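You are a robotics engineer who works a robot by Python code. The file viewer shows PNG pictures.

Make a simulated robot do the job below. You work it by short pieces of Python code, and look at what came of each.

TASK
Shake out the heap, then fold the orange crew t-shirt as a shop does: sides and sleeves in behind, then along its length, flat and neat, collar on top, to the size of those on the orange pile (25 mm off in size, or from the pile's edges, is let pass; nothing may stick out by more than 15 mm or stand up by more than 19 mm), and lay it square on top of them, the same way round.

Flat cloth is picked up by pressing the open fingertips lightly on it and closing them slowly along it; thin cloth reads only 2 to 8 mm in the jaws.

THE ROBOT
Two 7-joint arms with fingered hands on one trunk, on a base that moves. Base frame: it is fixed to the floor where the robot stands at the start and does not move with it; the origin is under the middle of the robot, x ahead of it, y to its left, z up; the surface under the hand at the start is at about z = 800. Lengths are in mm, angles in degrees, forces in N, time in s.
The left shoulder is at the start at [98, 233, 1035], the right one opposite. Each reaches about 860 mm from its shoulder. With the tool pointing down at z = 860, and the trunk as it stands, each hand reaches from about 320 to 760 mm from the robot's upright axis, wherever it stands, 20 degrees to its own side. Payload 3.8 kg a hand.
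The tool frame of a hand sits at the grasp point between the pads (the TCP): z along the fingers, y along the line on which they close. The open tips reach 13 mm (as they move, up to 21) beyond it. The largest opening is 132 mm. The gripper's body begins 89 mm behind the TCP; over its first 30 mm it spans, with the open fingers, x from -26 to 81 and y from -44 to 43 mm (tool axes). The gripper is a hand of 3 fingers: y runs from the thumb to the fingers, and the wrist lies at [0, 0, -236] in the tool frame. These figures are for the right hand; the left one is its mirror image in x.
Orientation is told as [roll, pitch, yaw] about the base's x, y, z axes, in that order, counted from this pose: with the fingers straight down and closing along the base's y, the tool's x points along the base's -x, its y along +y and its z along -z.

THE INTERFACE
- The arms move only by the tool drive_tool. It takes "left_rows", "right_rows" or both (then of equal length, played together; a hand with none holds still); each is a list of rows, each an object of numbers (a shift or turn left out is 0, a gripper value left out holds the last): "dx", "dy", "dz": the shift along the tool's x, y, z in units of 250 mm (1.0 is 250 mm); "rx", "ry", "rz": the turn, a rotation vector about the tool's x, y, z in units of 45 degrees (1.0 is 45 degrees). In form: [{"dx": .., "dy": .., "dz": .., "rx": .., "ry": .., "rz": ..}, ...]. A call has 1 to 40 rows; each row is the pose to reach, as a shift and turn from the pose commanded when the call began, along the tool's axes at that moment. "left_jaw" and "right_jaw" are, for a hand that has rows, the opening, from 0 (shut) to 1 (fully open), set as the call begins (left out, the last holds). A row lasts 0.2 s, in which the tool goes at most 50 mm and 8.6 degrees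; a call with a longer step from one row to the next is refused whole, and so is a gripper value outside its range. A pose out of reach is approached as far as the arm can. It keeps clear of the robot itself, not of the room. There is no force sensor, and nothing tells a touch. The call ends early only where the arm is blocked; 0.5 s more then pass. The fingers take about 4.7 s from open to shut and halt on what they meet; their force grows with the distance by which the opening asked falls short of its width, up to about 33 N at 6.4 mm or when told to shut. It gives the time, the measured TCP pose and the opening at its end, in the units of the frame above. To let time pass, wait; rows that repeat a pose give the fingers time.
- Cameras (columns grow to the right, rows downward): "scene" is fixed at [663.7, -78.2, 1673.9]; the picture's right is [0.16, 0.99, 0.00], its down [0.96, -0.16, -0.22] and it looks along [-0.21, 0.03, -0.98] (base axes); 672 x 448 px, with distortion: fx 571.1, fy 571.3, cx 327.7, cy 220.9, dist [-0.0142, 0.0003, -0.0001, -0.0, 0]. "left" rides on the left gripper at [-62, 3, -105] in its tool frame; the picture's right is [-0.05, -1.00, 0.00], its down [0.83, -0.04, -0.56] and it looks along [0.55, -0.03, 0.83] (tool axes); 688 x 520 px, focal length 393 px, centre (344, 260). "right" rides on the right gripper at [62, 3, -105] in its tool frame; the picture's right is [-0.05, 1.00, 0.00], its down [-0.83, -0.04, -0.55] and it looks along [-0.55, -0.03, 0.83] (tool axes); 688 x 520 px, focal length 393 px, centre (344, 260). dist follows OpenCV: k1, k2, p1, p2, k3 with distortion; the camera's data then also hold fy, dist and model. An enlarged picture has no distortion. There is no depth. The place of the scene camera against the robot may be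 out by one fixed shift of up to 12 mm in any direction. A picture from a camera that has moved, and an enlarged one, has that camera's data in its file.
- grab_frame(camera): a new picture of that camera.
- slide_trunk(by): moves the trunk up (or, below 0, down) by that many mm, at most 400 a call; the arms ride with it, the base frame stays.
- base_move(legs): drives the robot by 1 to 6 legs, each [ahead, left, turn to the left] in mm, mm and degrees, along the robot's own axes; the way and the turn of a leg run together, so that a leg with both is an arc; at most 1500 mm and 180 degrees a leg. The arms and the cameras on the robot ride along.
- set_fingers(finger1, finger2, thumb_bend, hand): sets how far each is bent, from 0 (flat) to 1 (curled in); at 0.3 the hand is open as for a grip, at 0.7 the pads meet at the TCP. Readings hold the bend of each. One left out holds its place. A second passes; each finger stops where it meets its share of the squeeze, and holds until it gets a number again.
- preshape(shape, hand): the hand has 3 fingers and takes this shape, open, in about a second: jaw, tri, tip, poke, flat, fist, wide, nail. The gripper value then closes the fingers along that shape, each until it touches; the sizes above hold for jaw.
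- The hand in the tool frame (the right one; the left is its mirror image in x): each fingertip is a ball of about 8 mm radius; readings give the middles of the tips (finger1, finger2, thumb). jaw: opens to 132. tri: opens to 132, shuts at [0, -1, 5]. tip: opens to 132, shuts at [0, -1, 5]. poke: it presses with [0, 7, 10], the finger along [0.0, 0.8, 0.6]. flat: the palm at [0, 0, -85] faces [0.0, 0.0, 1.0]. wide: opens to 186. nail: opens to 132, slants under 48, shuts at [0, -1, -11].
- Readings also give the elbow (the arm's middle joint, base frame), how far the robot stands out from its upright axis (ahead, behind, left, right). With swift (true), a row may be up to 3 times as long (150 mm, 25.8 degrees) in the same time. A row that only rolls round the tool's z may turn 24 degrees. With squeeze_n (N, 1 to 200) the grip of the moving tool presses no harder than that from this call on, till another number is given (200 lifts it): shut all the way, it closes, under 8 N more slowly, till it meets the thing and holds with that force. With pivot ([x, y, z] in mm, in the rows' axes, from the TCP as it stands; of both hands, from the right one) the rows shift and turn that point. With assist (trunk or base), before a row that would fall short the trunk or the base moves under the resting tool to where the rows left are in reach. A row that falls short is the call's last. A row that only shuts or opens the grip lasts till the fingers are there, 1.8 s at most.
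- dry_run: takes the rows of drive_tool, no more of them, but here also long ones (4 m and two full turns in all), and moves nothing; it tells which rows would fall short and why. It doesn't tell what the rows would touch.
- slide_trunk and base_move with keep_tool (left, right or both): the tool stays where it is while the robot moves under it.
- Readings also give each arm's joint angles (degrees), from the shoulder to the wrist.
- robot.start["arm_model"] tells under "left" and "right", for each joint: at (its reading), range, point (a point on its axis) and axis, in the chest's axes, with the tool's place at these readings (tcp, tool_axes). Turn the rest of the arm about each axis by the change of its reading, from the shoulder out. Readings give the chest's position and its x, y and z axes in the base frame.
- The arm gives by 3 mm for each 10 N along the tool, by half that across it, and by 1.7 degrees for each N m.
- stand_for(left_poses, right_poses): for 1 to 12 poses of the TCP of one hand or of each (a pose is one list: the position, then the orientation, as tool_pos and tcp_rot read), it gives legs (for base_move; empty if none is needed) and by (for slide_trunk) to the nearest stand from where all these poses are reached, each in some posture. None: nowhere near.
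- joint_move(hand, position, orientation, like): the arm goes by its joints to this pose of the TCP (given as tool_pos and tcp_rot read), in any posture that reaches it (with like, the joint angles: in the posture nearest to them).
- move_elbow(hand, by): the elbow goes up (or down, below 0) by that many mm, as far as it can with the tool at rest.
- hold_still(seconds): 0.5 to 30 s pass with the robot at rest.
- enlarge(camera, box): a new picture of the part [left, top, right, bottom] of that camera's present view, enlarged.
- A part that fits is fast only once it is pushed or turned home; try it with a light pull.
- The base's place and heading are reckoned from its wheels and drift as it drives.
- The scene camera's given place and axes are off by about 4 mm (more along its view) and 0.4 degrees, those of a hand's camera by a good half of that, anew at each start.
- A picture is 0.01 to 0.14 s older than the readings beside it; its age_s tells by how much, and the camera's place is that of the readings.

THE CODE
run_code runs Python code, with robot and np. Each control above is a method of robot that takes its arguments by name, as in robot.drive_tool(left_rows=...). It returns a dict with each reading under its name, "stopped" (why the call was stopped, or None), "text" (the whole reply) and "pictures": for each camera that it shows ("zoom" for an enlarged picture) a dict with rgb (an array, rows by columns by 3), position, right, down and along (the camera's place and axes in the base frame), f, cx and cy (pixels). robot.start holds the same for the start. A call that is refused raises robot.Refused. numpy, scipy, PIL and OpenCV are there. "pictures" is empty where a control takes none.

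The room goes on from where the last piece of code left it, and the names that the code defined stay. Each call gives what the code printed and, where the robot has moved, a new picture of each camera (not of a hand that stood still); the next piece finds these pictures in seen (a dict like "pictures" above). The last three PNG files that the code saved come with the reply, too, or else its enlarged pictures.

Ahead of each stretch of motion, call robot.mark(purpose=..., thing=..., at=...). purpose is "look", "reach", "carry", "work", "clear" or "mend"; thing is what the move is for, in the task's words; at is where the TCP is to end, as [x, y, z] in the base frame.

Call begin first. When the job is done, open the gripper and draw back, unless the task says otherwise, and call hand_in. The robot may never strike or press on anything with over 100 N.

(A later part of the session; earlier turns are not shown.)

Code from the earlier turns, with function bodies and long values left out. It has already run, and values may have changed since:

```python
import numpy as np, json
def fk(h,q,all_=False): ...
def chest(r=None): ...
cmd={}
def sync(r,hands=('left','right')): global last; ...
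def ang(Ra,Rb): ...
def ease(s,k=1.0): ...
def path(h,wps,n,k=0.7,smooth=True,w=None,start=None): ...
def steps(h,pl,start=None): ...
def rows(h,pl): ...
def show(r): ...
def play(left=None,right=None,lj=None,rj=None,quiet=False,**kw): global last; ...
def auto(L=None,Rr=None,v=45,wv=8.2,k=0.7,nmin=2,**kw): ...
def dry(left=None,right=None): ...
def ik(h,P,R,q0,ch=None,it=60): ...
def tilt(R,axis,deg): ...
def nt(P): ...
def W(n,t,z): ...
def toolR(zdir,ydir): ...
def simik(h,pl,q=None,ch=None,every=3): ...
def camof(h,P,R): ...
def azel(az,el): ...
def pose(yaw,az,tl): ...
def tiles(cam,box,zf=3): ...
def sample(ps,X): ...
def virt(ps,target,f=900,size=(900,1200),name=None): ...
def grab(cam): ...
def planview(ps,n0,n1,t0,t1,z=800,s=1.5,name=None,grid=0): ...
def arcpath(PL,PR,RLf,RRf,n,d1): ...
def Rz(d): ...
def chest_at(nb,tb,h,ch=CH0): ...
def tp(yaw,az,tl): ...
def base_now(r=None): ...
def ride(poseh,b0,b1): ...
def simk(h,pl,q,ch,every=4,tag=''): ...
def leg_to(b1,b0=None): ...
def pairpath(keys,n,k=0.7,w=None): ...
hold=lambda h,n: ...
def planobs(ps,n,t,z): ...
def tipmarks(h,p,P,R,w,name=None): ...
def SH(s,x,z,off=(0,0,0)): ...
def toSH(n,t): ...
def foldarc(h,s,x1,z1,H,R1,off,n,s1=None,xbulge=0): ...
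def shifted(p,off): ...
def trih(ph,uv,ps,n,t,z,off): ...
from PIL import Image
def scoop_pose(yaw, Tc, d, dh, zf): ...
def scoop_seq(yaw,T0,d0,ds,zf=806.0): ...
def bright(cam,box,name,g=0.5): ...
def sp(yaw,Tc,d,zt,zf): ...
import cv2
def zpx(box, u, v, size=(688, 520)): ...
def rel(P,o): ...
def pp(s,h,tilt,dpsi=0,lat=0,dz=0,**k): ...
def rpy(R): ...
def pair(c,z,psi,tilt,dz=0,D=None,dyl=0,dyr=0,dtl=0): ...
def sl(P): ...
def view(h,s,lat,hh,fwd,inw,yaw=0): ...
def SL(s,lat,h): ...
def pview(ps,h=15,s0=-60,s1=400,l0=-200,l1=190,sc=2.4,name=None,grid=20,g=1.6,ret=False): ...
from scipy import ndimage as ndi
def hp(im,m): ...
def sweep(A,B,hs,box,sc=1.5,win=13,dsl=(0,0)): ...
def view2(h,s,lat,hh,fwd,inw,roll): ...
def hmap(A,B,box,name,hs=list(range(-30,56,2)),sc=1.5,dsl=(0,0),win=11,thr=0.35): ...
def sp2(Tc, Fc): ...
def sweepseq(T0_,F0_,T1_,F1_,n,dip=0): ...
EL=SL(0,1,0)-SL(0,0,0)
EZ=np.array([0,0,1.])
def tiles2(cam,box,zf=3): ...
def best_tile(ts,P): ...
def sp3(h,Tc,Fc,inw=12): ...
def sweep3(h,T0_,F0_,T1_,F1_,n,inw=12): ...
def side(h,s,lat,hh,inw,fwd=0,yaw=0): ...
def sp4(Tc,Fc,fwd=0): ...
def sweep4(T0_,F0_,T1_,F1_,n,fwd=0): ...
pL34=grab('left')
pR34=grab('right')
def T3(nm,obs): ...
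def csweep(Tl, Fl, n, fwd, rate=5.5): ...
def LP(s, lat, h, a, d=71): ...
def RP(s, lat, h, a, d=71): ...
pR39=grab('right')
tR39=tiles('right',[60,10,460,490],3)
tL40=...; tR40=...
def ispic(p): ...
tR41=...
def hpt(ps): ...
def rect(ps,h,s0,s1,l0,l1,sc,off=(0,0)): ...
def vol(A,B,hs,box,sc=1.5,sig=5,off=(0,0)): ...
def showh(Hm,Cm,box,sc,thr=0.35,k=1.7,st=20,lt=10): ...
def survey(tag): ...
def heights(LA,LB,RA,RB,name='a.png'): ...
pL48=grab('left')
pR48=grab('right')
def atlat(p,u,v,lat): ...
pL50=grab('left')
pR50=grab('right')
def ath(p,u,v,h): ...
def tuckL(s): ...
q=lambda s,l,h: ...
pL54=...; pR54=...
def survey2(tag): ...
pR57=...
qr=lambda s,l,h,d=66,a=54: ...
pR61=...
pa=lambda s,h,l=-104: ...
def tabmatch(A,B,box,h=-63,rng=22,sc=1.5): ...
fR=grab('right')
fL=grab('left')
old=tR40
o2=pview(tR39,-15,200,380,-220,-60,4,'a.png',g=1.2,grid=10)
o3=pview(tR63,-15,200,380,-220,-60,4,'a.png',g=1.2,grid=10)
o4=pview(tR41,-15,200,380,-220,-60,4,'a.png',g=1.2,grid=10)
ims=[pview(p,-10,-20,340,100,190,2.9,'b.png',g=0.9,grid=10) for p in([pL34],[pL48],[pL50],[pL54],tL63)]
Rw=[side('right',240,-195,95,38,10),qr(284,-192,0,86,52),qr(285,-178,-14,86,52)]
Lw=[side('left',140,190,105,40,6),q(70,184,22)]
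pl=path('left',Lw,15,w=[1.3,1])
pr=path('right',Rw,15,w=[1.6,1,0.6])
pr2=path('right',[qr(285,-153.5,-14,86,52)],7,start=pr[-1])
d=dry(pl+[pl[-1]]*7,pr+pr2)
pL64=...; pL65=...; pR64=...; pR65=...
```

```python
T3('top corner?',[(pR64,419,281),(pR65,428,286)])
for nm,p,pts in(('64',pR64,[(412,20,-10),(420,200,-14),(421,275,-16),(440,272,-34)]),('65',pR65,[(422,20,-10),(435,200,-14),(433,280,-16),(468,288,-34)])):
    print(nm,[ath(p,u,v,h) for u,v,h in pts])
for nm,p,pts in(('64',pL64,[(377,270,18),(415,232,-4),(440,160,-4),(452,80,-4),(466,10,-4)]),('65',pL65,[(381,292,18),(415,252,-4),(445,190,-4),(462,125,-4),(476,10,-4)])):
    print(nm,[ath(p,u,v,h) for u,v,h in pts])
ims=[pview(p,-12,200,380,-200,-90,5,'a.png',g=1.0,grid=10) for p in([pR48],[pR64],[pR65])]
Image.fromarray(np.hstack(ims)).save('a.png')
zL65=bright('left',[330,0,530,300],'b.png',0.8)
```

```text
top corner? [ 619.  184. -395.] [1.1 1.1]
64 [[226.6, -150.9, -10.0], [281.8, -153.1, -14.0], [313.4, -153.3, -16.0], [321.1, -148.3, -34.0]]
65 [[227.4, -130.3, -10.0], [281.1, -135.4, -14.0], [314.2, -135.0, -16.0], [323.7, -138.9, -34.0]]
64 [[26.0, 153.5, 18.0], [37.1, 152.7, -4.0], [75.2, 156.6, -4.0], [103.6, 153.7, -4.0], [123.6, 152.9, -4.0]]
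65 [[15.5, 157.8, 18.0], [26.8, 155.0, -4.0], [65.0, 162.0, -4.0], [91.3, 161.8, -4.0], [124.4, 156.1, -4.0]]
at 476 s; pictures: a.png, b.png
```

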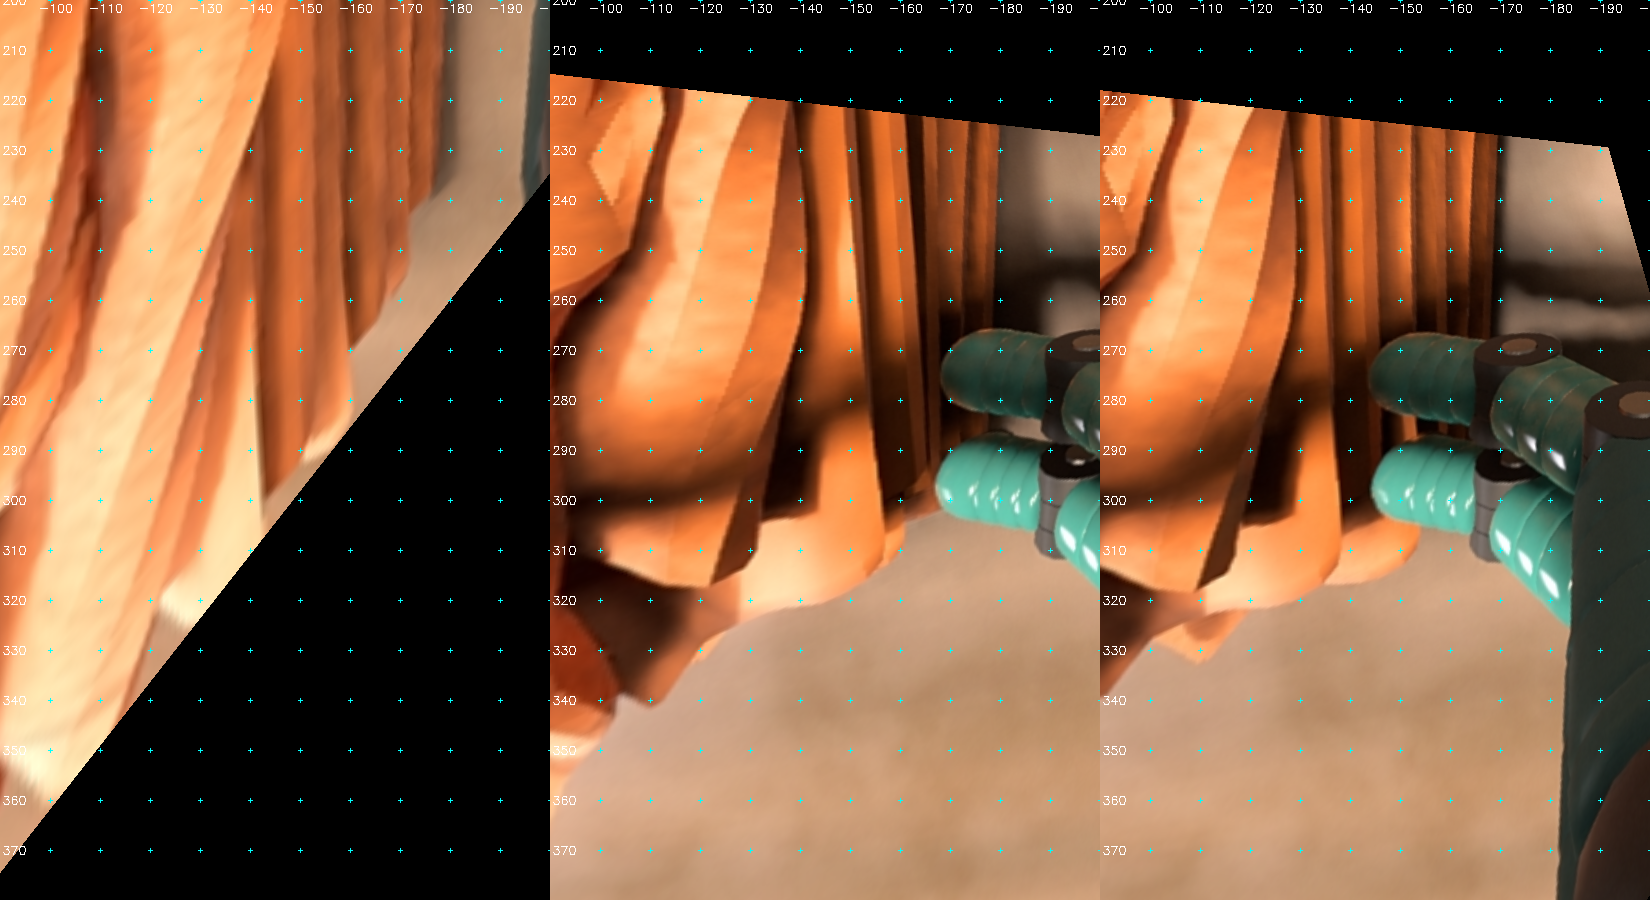

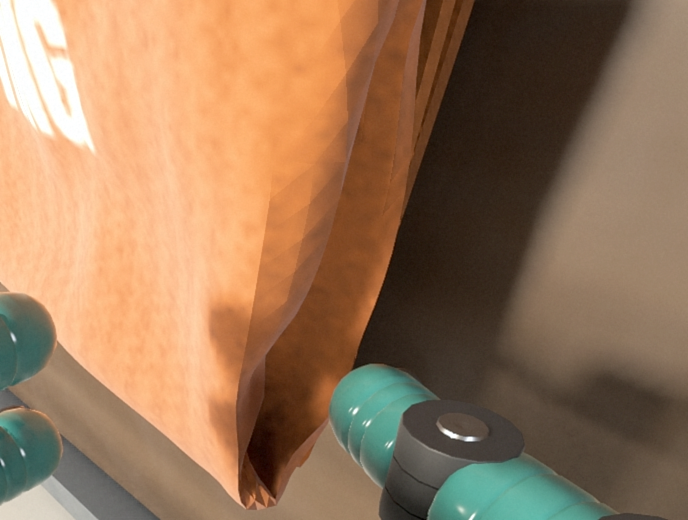

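```python
Rw=[qr(283,-178,-10,86,52),qr(230,-192,20,86,53),qr(95,-188,24,86,55)]
pr=path('right',Rw,11,w=[0.8,1,2])
print(steps('right',pr))
d=dry(None,pr)
if d['text'].startswith('every row'):
    robot.mark(purpose='reach',thing='right lower edge of the orange t-shirt',at=[float(v) for v in pr[-1][0]])
    r=play(None,pr); pR66=grab('right')
    ims=[pview(p,-10,-20,340,-200,-110,2.9,'a.png',g=1.0,grid=10) for p in([pR34],[pR48],[pR50],[pR66])]
    Image.fromarray(np.hstack(ims)).save('a.png')
    zR66=bright('right',[340,0,600,260],'b.png',0.8)
```

```text
(np.float64(33.65228617350063), np.float64(0.46538666140006335))
every row is in reach
right fingertips at the last pose, as now bent (base frame): [[545.0, -973.0, 885.0], [524.0, -961.0, 882.0], [557.0, -924.0, 955.0]]
t 478.8 stopped None
  left [719.9, -663.6, 910.7] [52.2, 6.2, 160.4] w 49.9 q [104.9, 62.4, -57.4, 57.9, 129.0, -70.5, -71.1]
  right [543.4, -948.4, 921.0] [-54.9, 3.4, 147.5] w 69.3 q [116.7, 66.9, -84.0, 57.7, -26.2, 69.5, -82.2]
at 479 s; pictures: scene, right, a.png, b.png
```

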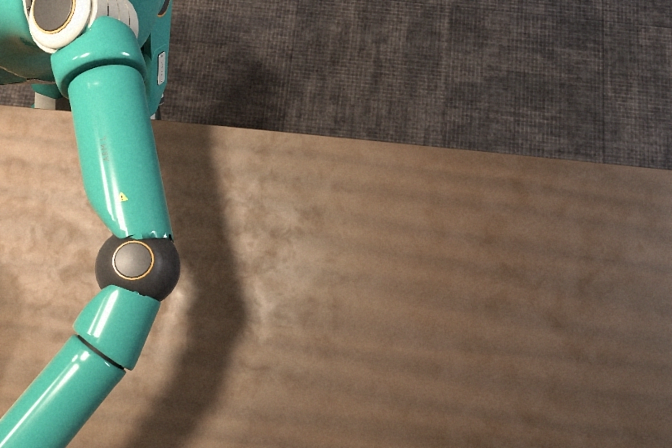

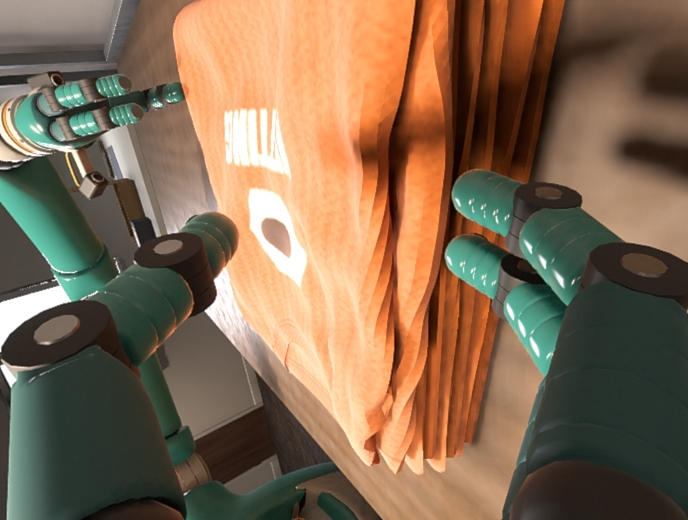

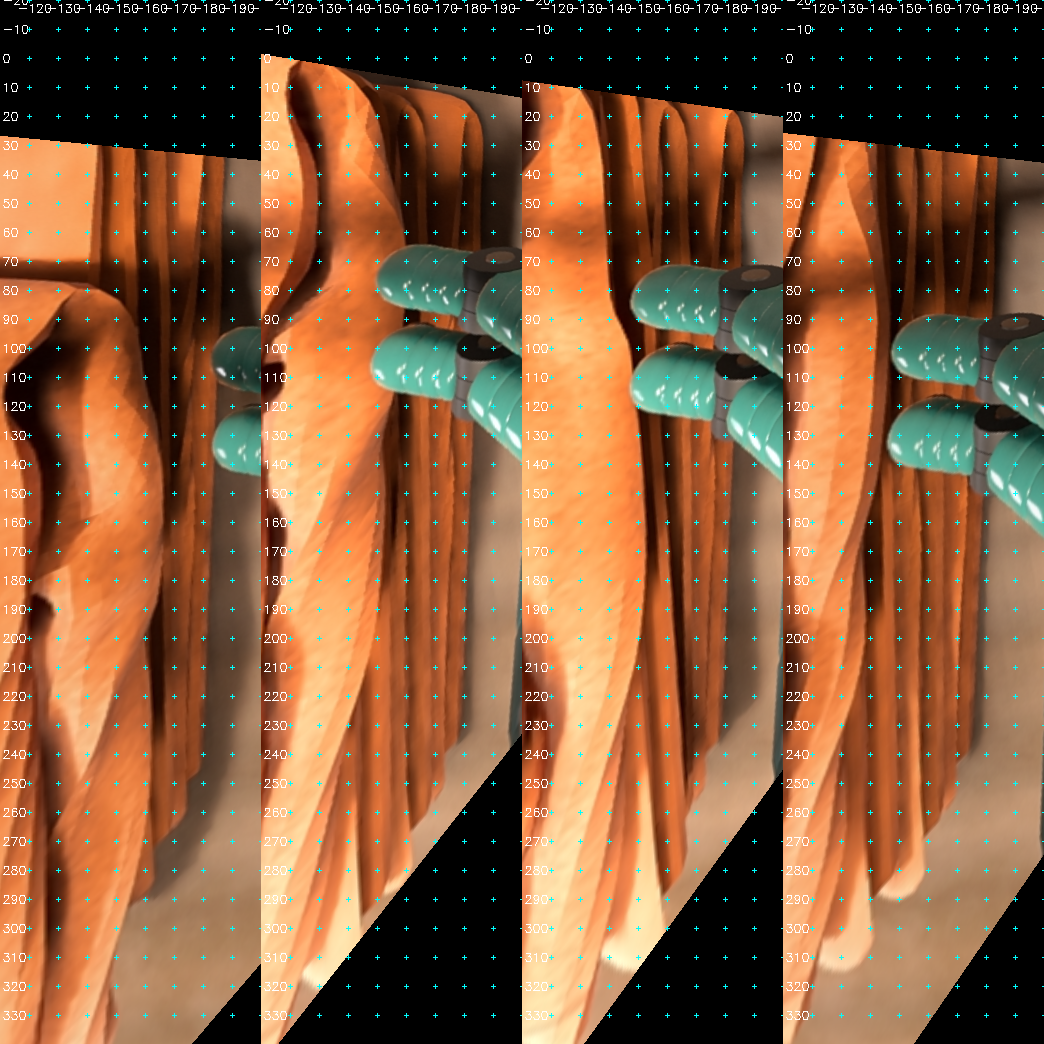

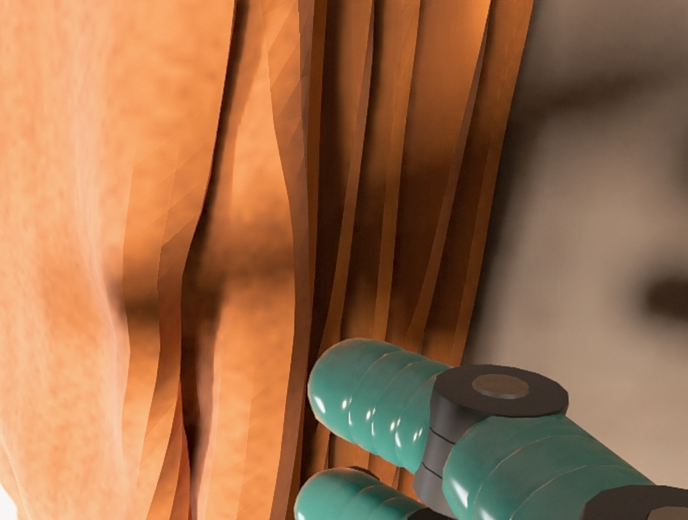

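```python
Lw=[q(72,172,10),q(72,162,3.5),q(72,143,5)]
Rw=[qr(110,-166,13,86,56),qr(110,-155,5.5,86,56),qr(110,-138,6,86,56)]
pl=path('left',Lw,9,w=[1.1,1,1.6]); pr=path('right',Rw,9,w=[1.1,1,1.6])
Lw=[q(72,147,9.5),q(68,174,12),q(36,182,-12),q(32,168,-18)]
Rw=[qr(110,-142,12,86,56),qr(108,-165,17,86,56),qr(90,-186,23,86,55),qr(80,-188,24,86,55)]
pl2=path('left',Lw,11,w=[0.8,1,1.1,0.8],start=pl[-1]); pr2=path('right',Rw,11,w=[0.8,1,1.1,0.8],start=pr[-1])
d=dry(pl+pl2,pr+pr2)
if d['text'].startswith('every row'):
    robot.mark(purpose='work',thing='bulging edges of the orange t-shirt',at=[float(v) for v in pr[-1][0]])
    r=play(pl,pr,quiet=True); pL67=grab('left'); pR67=grab('right')
    robot.mark(purpose='mend',thing='top shirt of the orange pile',at=[float(v) for v in pl2[-1][0]])
    r=play(pl2,pr2); pL68=grab('left'); pR68=grab('right')
    Image.fromarray(np.hstack([pL67['rgb'],pR67['rgb']])).save('a.png')
    Image.fromarray(np.hstack([pview(p,-10,-20,340,-200,-110,2.9,'b.png',g=1.0,grid=10) for p in([pR34],[pR50],[pR66],[pR68])])).save('b.png')
    zL68=bright('left',[300,0,560,330],'c.png',0.7)
```

```text
every row is in reach
left fingertips at the last pose, as now bent (base frame): [[724.0, -713.0, 891.0], [747.0, -721.0, 895.0], [755.0, -680.0, 841.0]]
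right fingertips at the last pose, as now bent (base frame): [[558.0, -980.0, 885.0], [538.0, -968.0, 883.0], [571.0, -931.0, 955.0]]
t 483.9 stopped None
  left [746.3, -695.2, 870.5] [52.2, 6.0, 160.4] w 49.7 q [106.7, 50.2, -57.4, 37.5, 127.2, -74.2, -80.4]
  right [557.5, -955.8, 920.8] [-55.1, 3.2, 147.5] w 70.0 q [117.0, 62.7, -84.0, 49.8, -25.7, 72.9, -83.9]
at 484 s; pictures: scene, right, left, a.png, b.png, c.png
```

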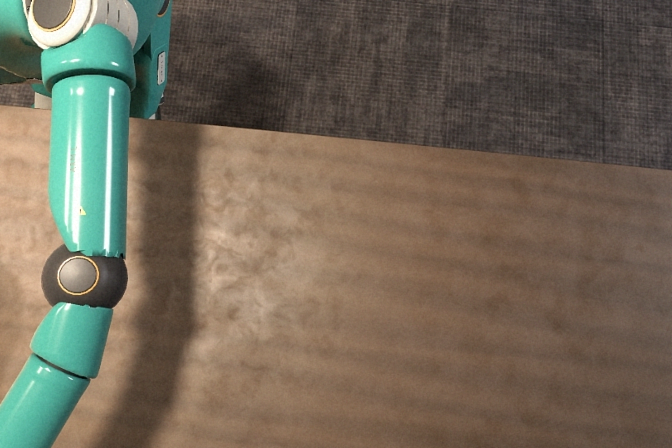

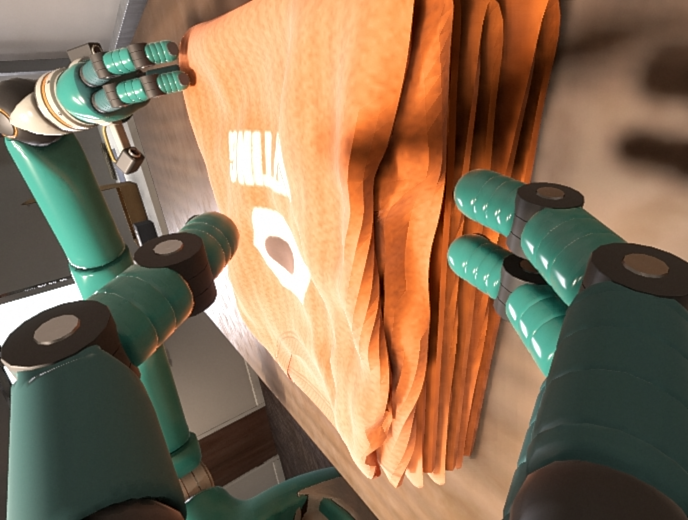

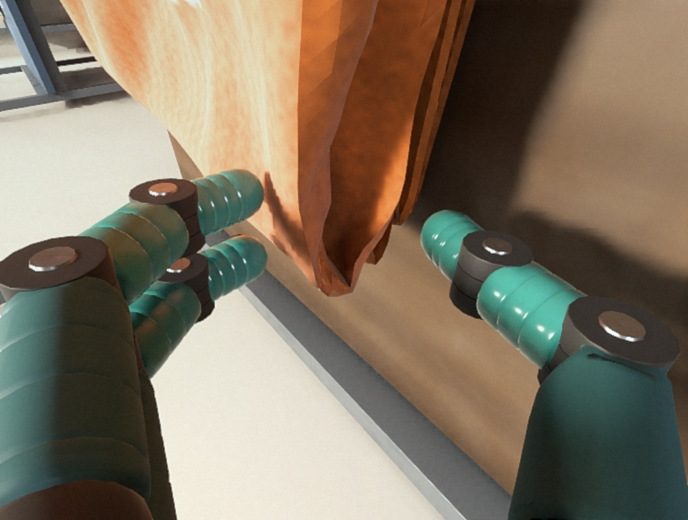

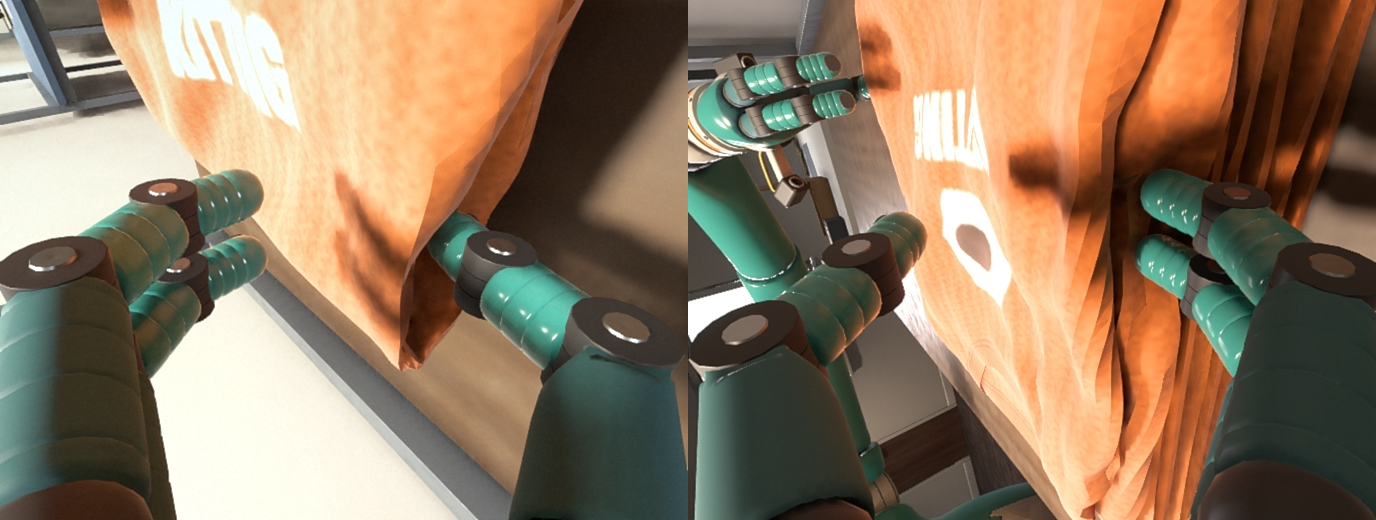

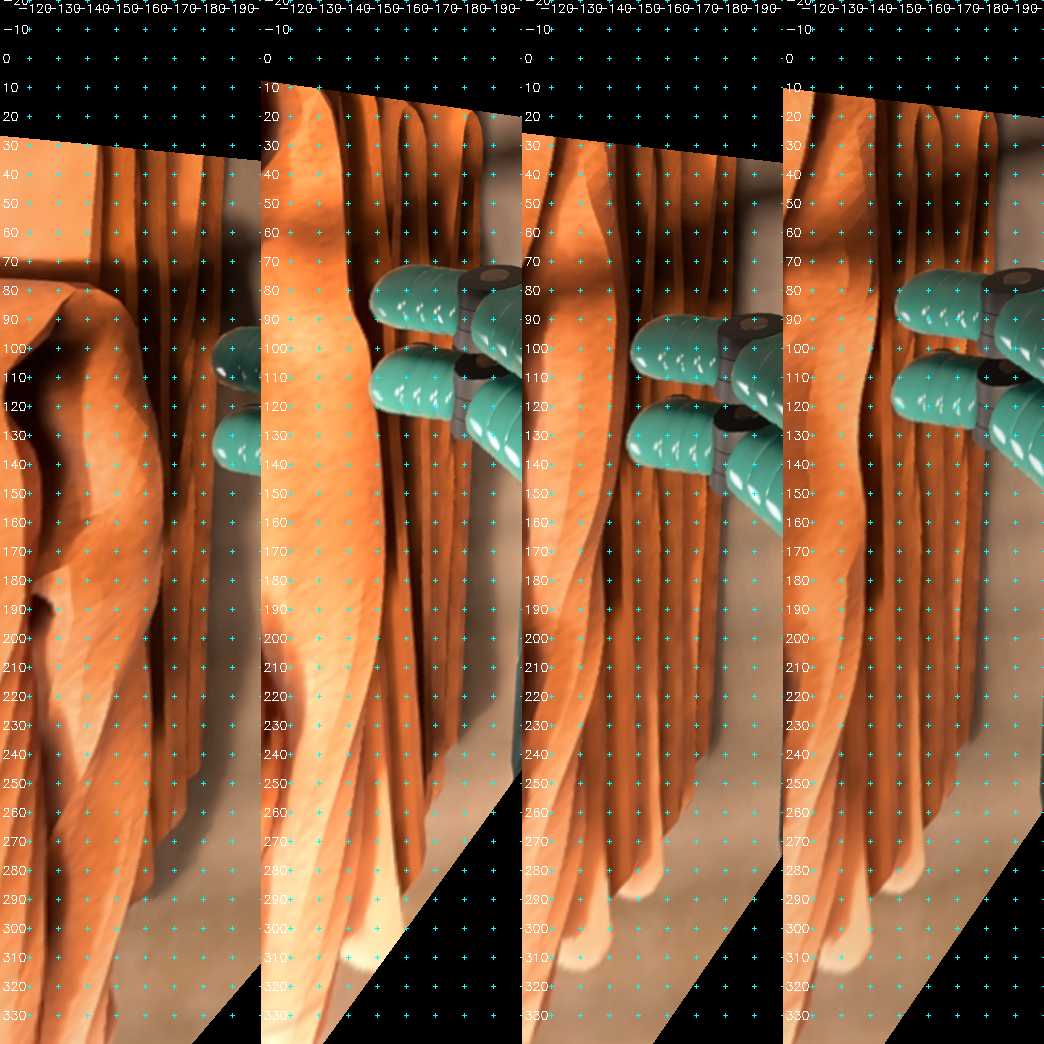

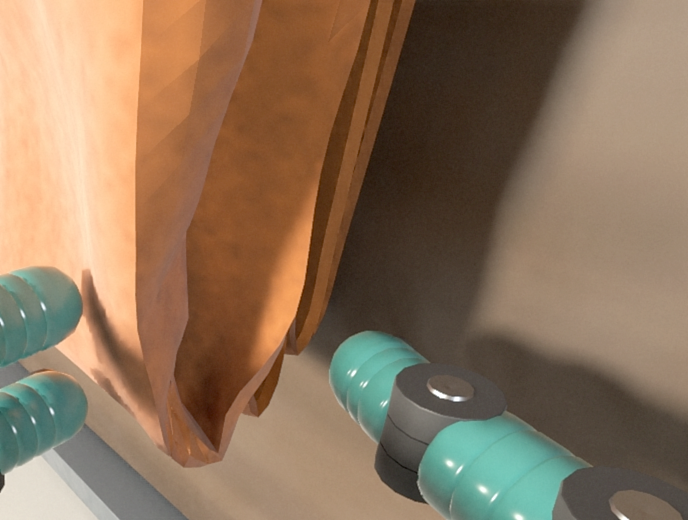

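```python
print(sl(np.array(pL68['position'])))
for nm,(u,v),hh in[('top pile corner',(256,415),(-8,-12,-16)),('top pile side',(275,380),(-12,-16,-20)),('2nd/3rd corner',(298,353),(-30,-40,-50)),('lobe',(300,310),(-8,-4,0)),('lobe',(318,190),(-8,-4,0)),('lobe',(345,80),(-8,-4,0)),('lobe',(368,5),(-8,-4,0)),('corner',(215,462),(10,15,20)),('lid low',(187,240),(10,14,18)),('lid low',(235,75),(10,14,18)),('lid up',(138,200),(22,26,30))]:
    print(nm,[ath(zL68,u,v,h) for h in hh])
T3('corner',[(zL68,215,455),(zL65,270,503)])
```

```text
[110. 222.  70.]
top pile corner [[9.0, 148.8, -8.0], [3.7, 145.1, -12.0], [-1.5, 141.3, -16.0]]
top pile side [[18.4, 149.3, -12.0], [13.9, 145.8, -16.0], [9.4, 142.2, -20.0]]
2nd/3rd corner [[11.9, 139.6, -30.0], [2.0, 131.3, -40.0], [-7.9, 123.0, -50.0]]
lobe [[43.1, 156.2, -8.0], [46.6, 159.6, -4.0], [50.0, 163.0, 0.0]]
lobe [[66.6, 155.3, -8.0], [68.9, 158.8, -4.0], [71.1, 162.2, 0.0]]
lobe [[83.9, 156.7, -8.0], [85.2, 160.0, -4.0], [86.6, 163.4, 0.0]]
lobe [[93.5, 158.2, -8.0], [94.4, 161.5, -4.0], [95.3, 164.8, 0.0]]
corner [[10.4, 155.9, 10.0], [18.7, 161.4, 15.0], [27.1, 167.0, 20.0]]
lid low [[57.1, 143.3, 10.0], [60.7, 148.6, 14.0], [64.2, 153.9, 18.0]]
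lid low [[85.8, 152.8, 10.0], [87.4, 157.4, 14.0], [89.1, 162.1, 18.0]]
lid up [[68.6, 146.7, 22.0], [72.1, 153.0, 26.0], [75.6, 159.3, 30.0]]
corner [  3. 150.   5.] [0.9 0.9]
at 484 s; pictures: none, as the robot has not moved
```

```python
q2=lambda s,l,h: sp4(*LP(s,l,h,52,86),10)[:2]
pl=path('left',[q2(32,166,-17.5),q2(32,156,-17.5),q2(32,141.5,-17.5)],10,w=[1.2,0.7,1.2])
pl2=path('left',[q2(33,160,-17.5),q2(38,176,-12),q2(75,188,25)],7,w=[1,0.8,1.4],start=pl[-1])
d=dry(pl+pl2,None)
if d['text'].startswith('every row'):
    robot.mark(purpose='mend',thing='top shirt of the orange pile',at=[float(v) for v in pl[-1][0]])
    r=play(pl,None,lj=70); pL69=grab('left'); pR69=grab('right')
    Image.fromarray(np.hstack([pview(p,-10,-20,340,-200,-110,2.9,'b.png',g=1.0,grid=10) for p in([pR34],[pR48],[pR68],[pR69])])).save('b.png')
    Image.fromarray(pR69['rgb']).save('a.png')
```

```text
every row is in reach
left fingertips at the last pose, as now bent (base frame): [[693.0, -681.0, 942.0], [715.0, -689.0, 946.0], [723.0, -648.0, 892.0]]
t 486.3 stopped None
  left [731.4, -723.9, 879.2] [52.2, 6.1, 160.4] w 69.5 q [107.5, 49.0, -57.3, 41.2, 125.3, -71.4, -76.0]
  right [557.5, -955.9, 920.7] [-55.0, 3.2, 147.5] w 70.0 q [116.9, 62.8, -84.0, 49.9, -25.7, 72.9, -83.9]
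at 486 s; pictures: scene, left, b.png, a.png
```

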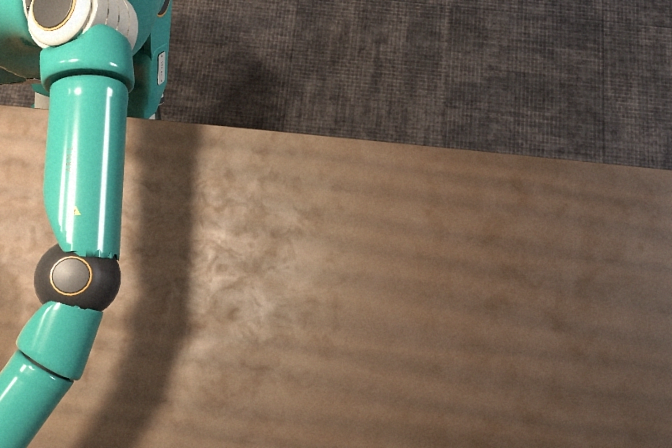

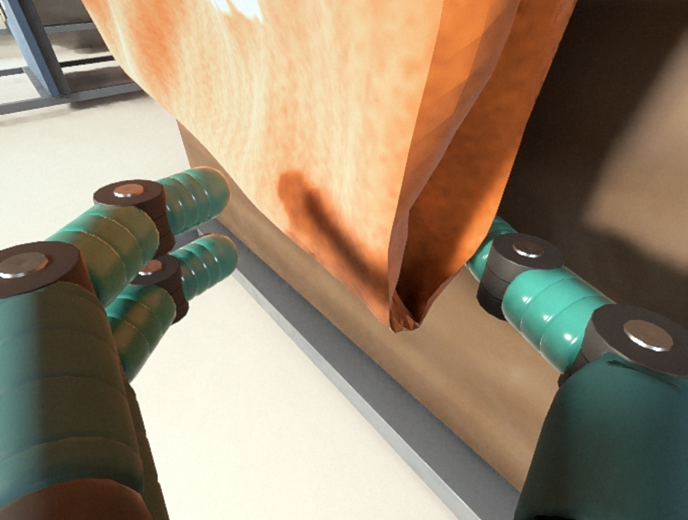

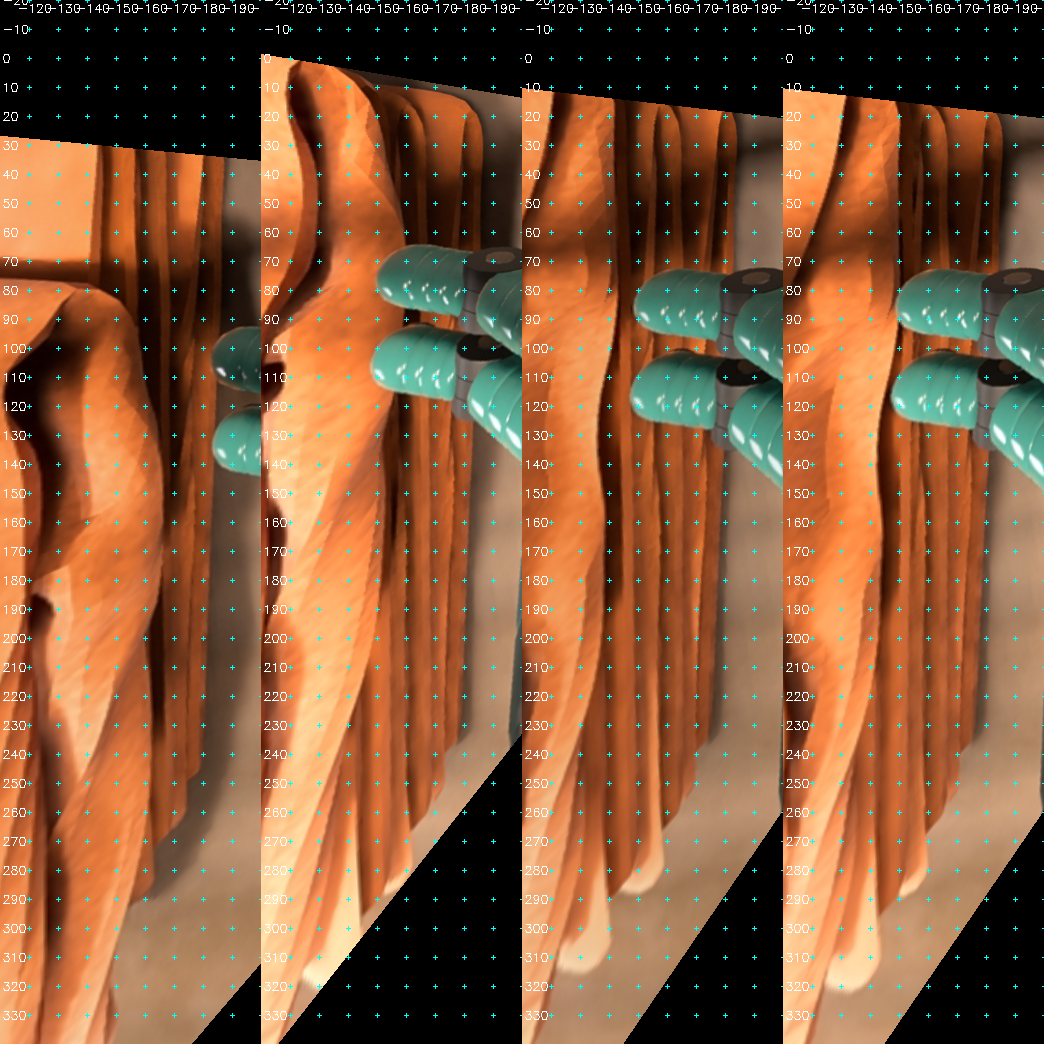

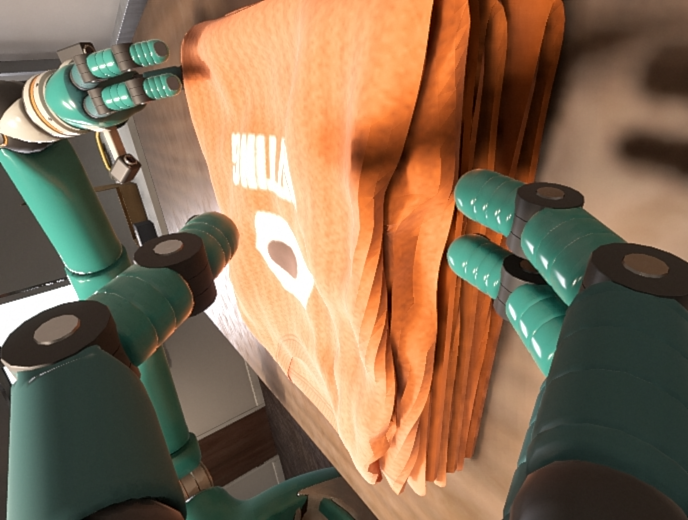

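```python
SA=(side('left',262,108,185,12,-6),side('right',108,-114,175,14,20))
SB=((SA[0][0]+EL*52-EZ*5,SA[0][1]),(SA[1][0]-EL*52-EZ*5,SA[1][1]))
pl=path('left',[q2(33,162,-17.5),q2(38,180,-12),q2(70,190,35),side('left',160,160,135,32,4),SA[0]],19,w=[1,0.7,1,1.5,1.6])
pr=path('right',[side('right',95,-160,120,38,10),SA[1]],14,w=[1,1.3]); pr=[cmd['right']]*5+pr
print(steps('left',pl),steps('right',pr))
d=dry(pl+[SB[0]],pr+[SB[1]])
if d['text'].startswith('every row'):
    robot.mark(purpose='clear',thing='orange t-shirt',at=[float(v) for v in SB[0][0]])
    r=play(pl[:10],pr[:10],quiet=True); r=play(pl[10:],pr[10:],lj=100,rj=100); survey2('70')
    r=play(path('left',[SB[0]],3),path('right',[SB[1]],3)); survey2('71')
    res=heights(tL70,tL71,tR70,tR71,'b.png'); Image.open('b.png').save('b.png')
    Image.fromarray(np.hstack([pview(tL71,0,-30,380,60,180,2.8,'a.png',g=1.1,grid=10),pview(tL70,0,-30,380,100,170,2.8,'a.png',g=1.1,grid=10),pview(tR70,0,-30,380,-180,-110,2.8,'a.png',g=1.1,grid=10),pview(tR71,0,-30,380,-185,-65,2.8,'a.png',g=1.1,grid=10)])).save('a.png')
```

```text
(np.float64(31.271185692583746), np.float64(5.764811662237156)) (np.float64(11.957042075986552), np.float64(4.50233951425468))
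every row is in reach
left fingertips at the last pose, as now bent (base frame): [[516.0, -615.0, 1045.0], [537.0, -625.0, 1042.0], [565.0, -543.0, 1027.0]]
right fingertips at the last pose, as now bent (base frame): [[527.0, -985.0, 1019.0], [507.0, -974.0, 1011.0], [553.0, -903.0, 1036.0]]
t 491.7 stopped None
  left [522.0, -628.1, 1044.9] [11.8, -5.8, 152.0] w 97.7 q [135.5, 60.5, -67.2, 83.3, 120.0, -104.4, -27.3]
  right [556.9, -896.2, 1035.6] [-14.0, 19.4, 150.0] w 99.7 q [149.8, 58.5, -100.4, 71.3, -63.0, 73.1, -48.5]
t 492.7 stopped None
  left [546.5, -582.1, 1040.9] [11.8, -5.7, 152.1] w 97.7 q [134.0, 67.7, -67.6, 85.8, 120.6, -105.5, -32.2]
  right [533.1, -942.1, 1030.2] [-14.0, 19.4, 150.0] w 99.7 q [148.3, 64.7, -99.9, 73.0, -63.5, 73.8, -53.1]
off 0 0.88 table -70.0 0.84
off 0 0.85 table -74.0 0.94
pct 10,50,75,90,99,99.9 [-1.5 13.5 19.5 22.5 27.  36. ]
at 493 s; pictures: scene, right, left, b.png, a.png
```

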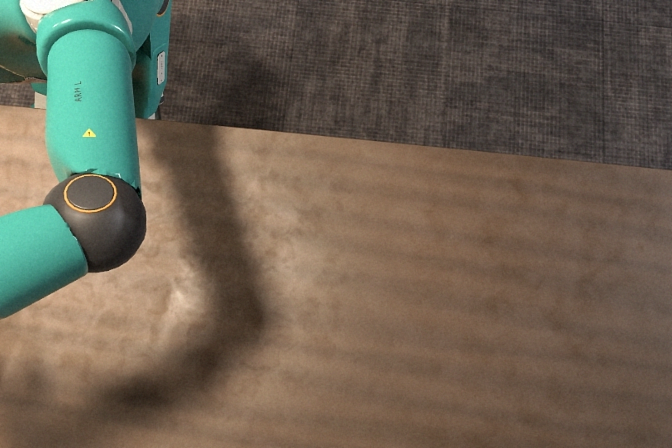

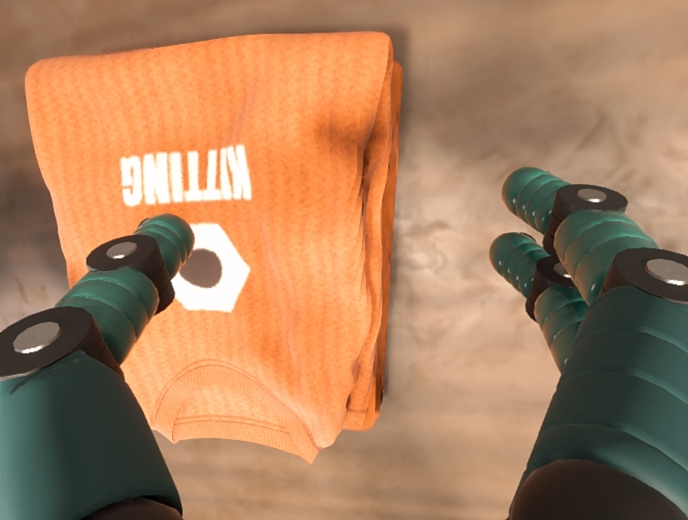

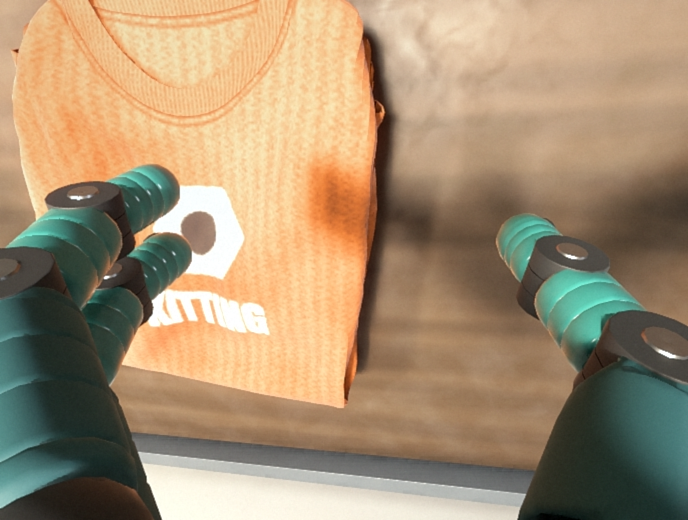

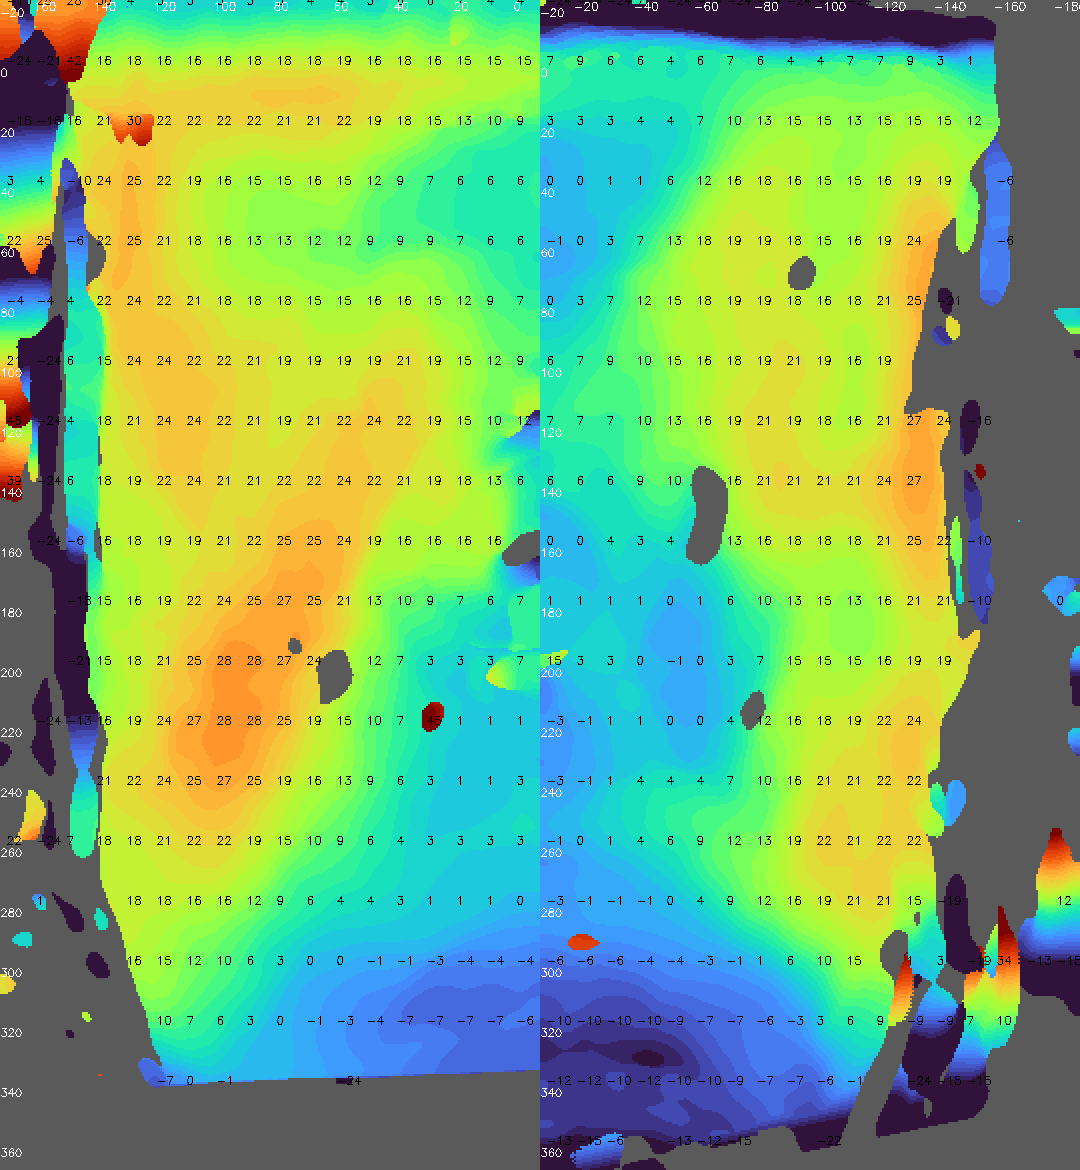

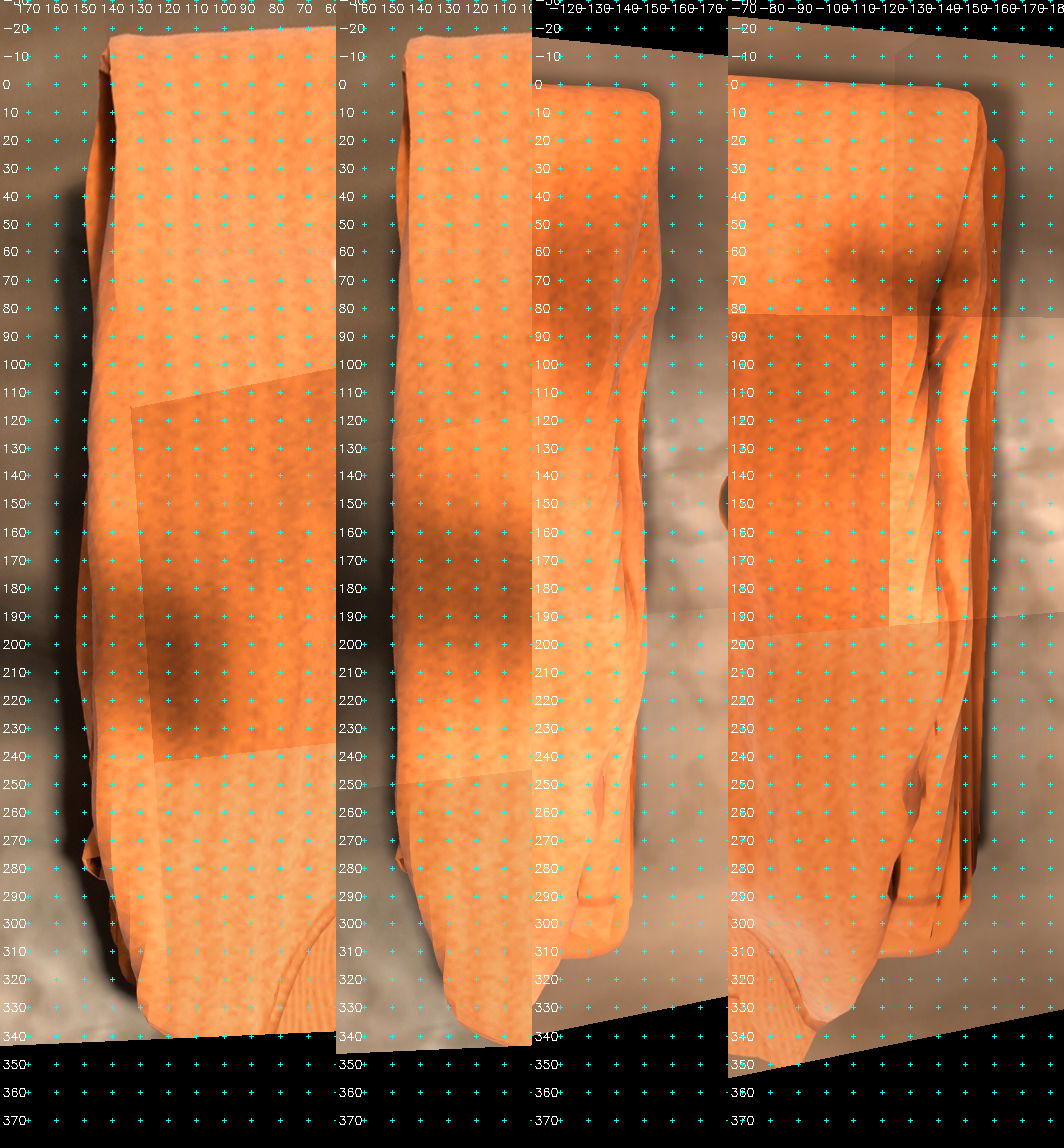

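```python
qr2=lambda s,l,h,a=51,d=86: sp4(*RP(s,l,h,a,d),10)[:2]
Lw=[side('left',110,172,95,40,8),q(48,172,14),q(46,158,3.5)]
Rw=[side('right',75,-172,105,36,14),qr2(42,-172,15),qr2(40,-161,6)]
pl=path('left',Lw,15,w=[2,1.5,0.8]); pr=path('right',Rw,15,w=[2,1.5,0.8])
pl2=path('left',[q(46,139,5)],5,start=pl[-1]); pr2=path('right',[qr2(40,-141,6.5)],5,start=pr[-1])
pl3=path('left',[q(46,143,9.5),q(48,168,14),q(75,178,40)],8,w=[0.8,1,1],start=pl2[-1]); pr3=path('right',[qr2(40,-145,11.5),qr2(42,-168,17),qr2(70,-180,40,48)],8,w=[0.8,1,1],start=pr2[-1])
print(steps('left',pl+pl2+pl3),steps('right',pr+pr2+pr3))
d=dry(pl+pl2+pl3,pr+pr2+pr3)
if d['text'].startswith('every row'):
    robot.mark(purpose='work',thing='side edges of the orange t-shirt near the fold',at=[float(v) for v in pr2[-1][0]])
    r=play(pl+pl2,pr+pr2,lj=50,rj=70,quiet=True); pL72=grab('left'); pR72=grab('right')
    robot.mark(purpose='clear',thing='orange t-shirt',at=[float(v) for v in pr3[-1][0]])
    r=play(pl3,pr3); pL73=grab('left'); pR73=grab('right')
    Image.fromarray(np.hstack([pL72['rgb'],pR72['rgb']])).save('a.png')
    Image.fromarray(np.hstack([pview(p,-10,-20,340,-200,-110,2.9,'b.png',g=1.0,grid=10) for p in([pR34],[pR48],[pR69],[pR73])])).save('b.png')
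```

```text
(np.float64(29.589347735374215), np.float64(5.82265938667224)) (np.float64(19.915184805698363), np.float64(4.4064230182689785))
every row is in reach
left fingertips at the last pose, as now bent (base frame): [[683.0, -698.0, 970.0], [706.0, -706.0, 972.0], [728.0, -637.0, 880.0]]
right fingertips at the last pose, as now bent (base frame): [[566.0, -987.0, 890.0], [546.0, -973.0, 888.0], [592.0, -912.0, 976.0]]
t 499.8 stopped None
  left [711.8, -666.1, 927.8] [52.2, 6.4, 160.6] w 50.6 q [105.1, 63.3, -56.7, 60.8, 128.1, -69.9, -68.3]
  right [571.2, -948.8, 934.6] [-48.6, 6.6, 144.9] w 70.4 q [122.0, 63.4, -87.8, 55.6, -32.2, 66.4, -77.4]
at 500 s; pictures: scene, right, left, a.png, b.png
```

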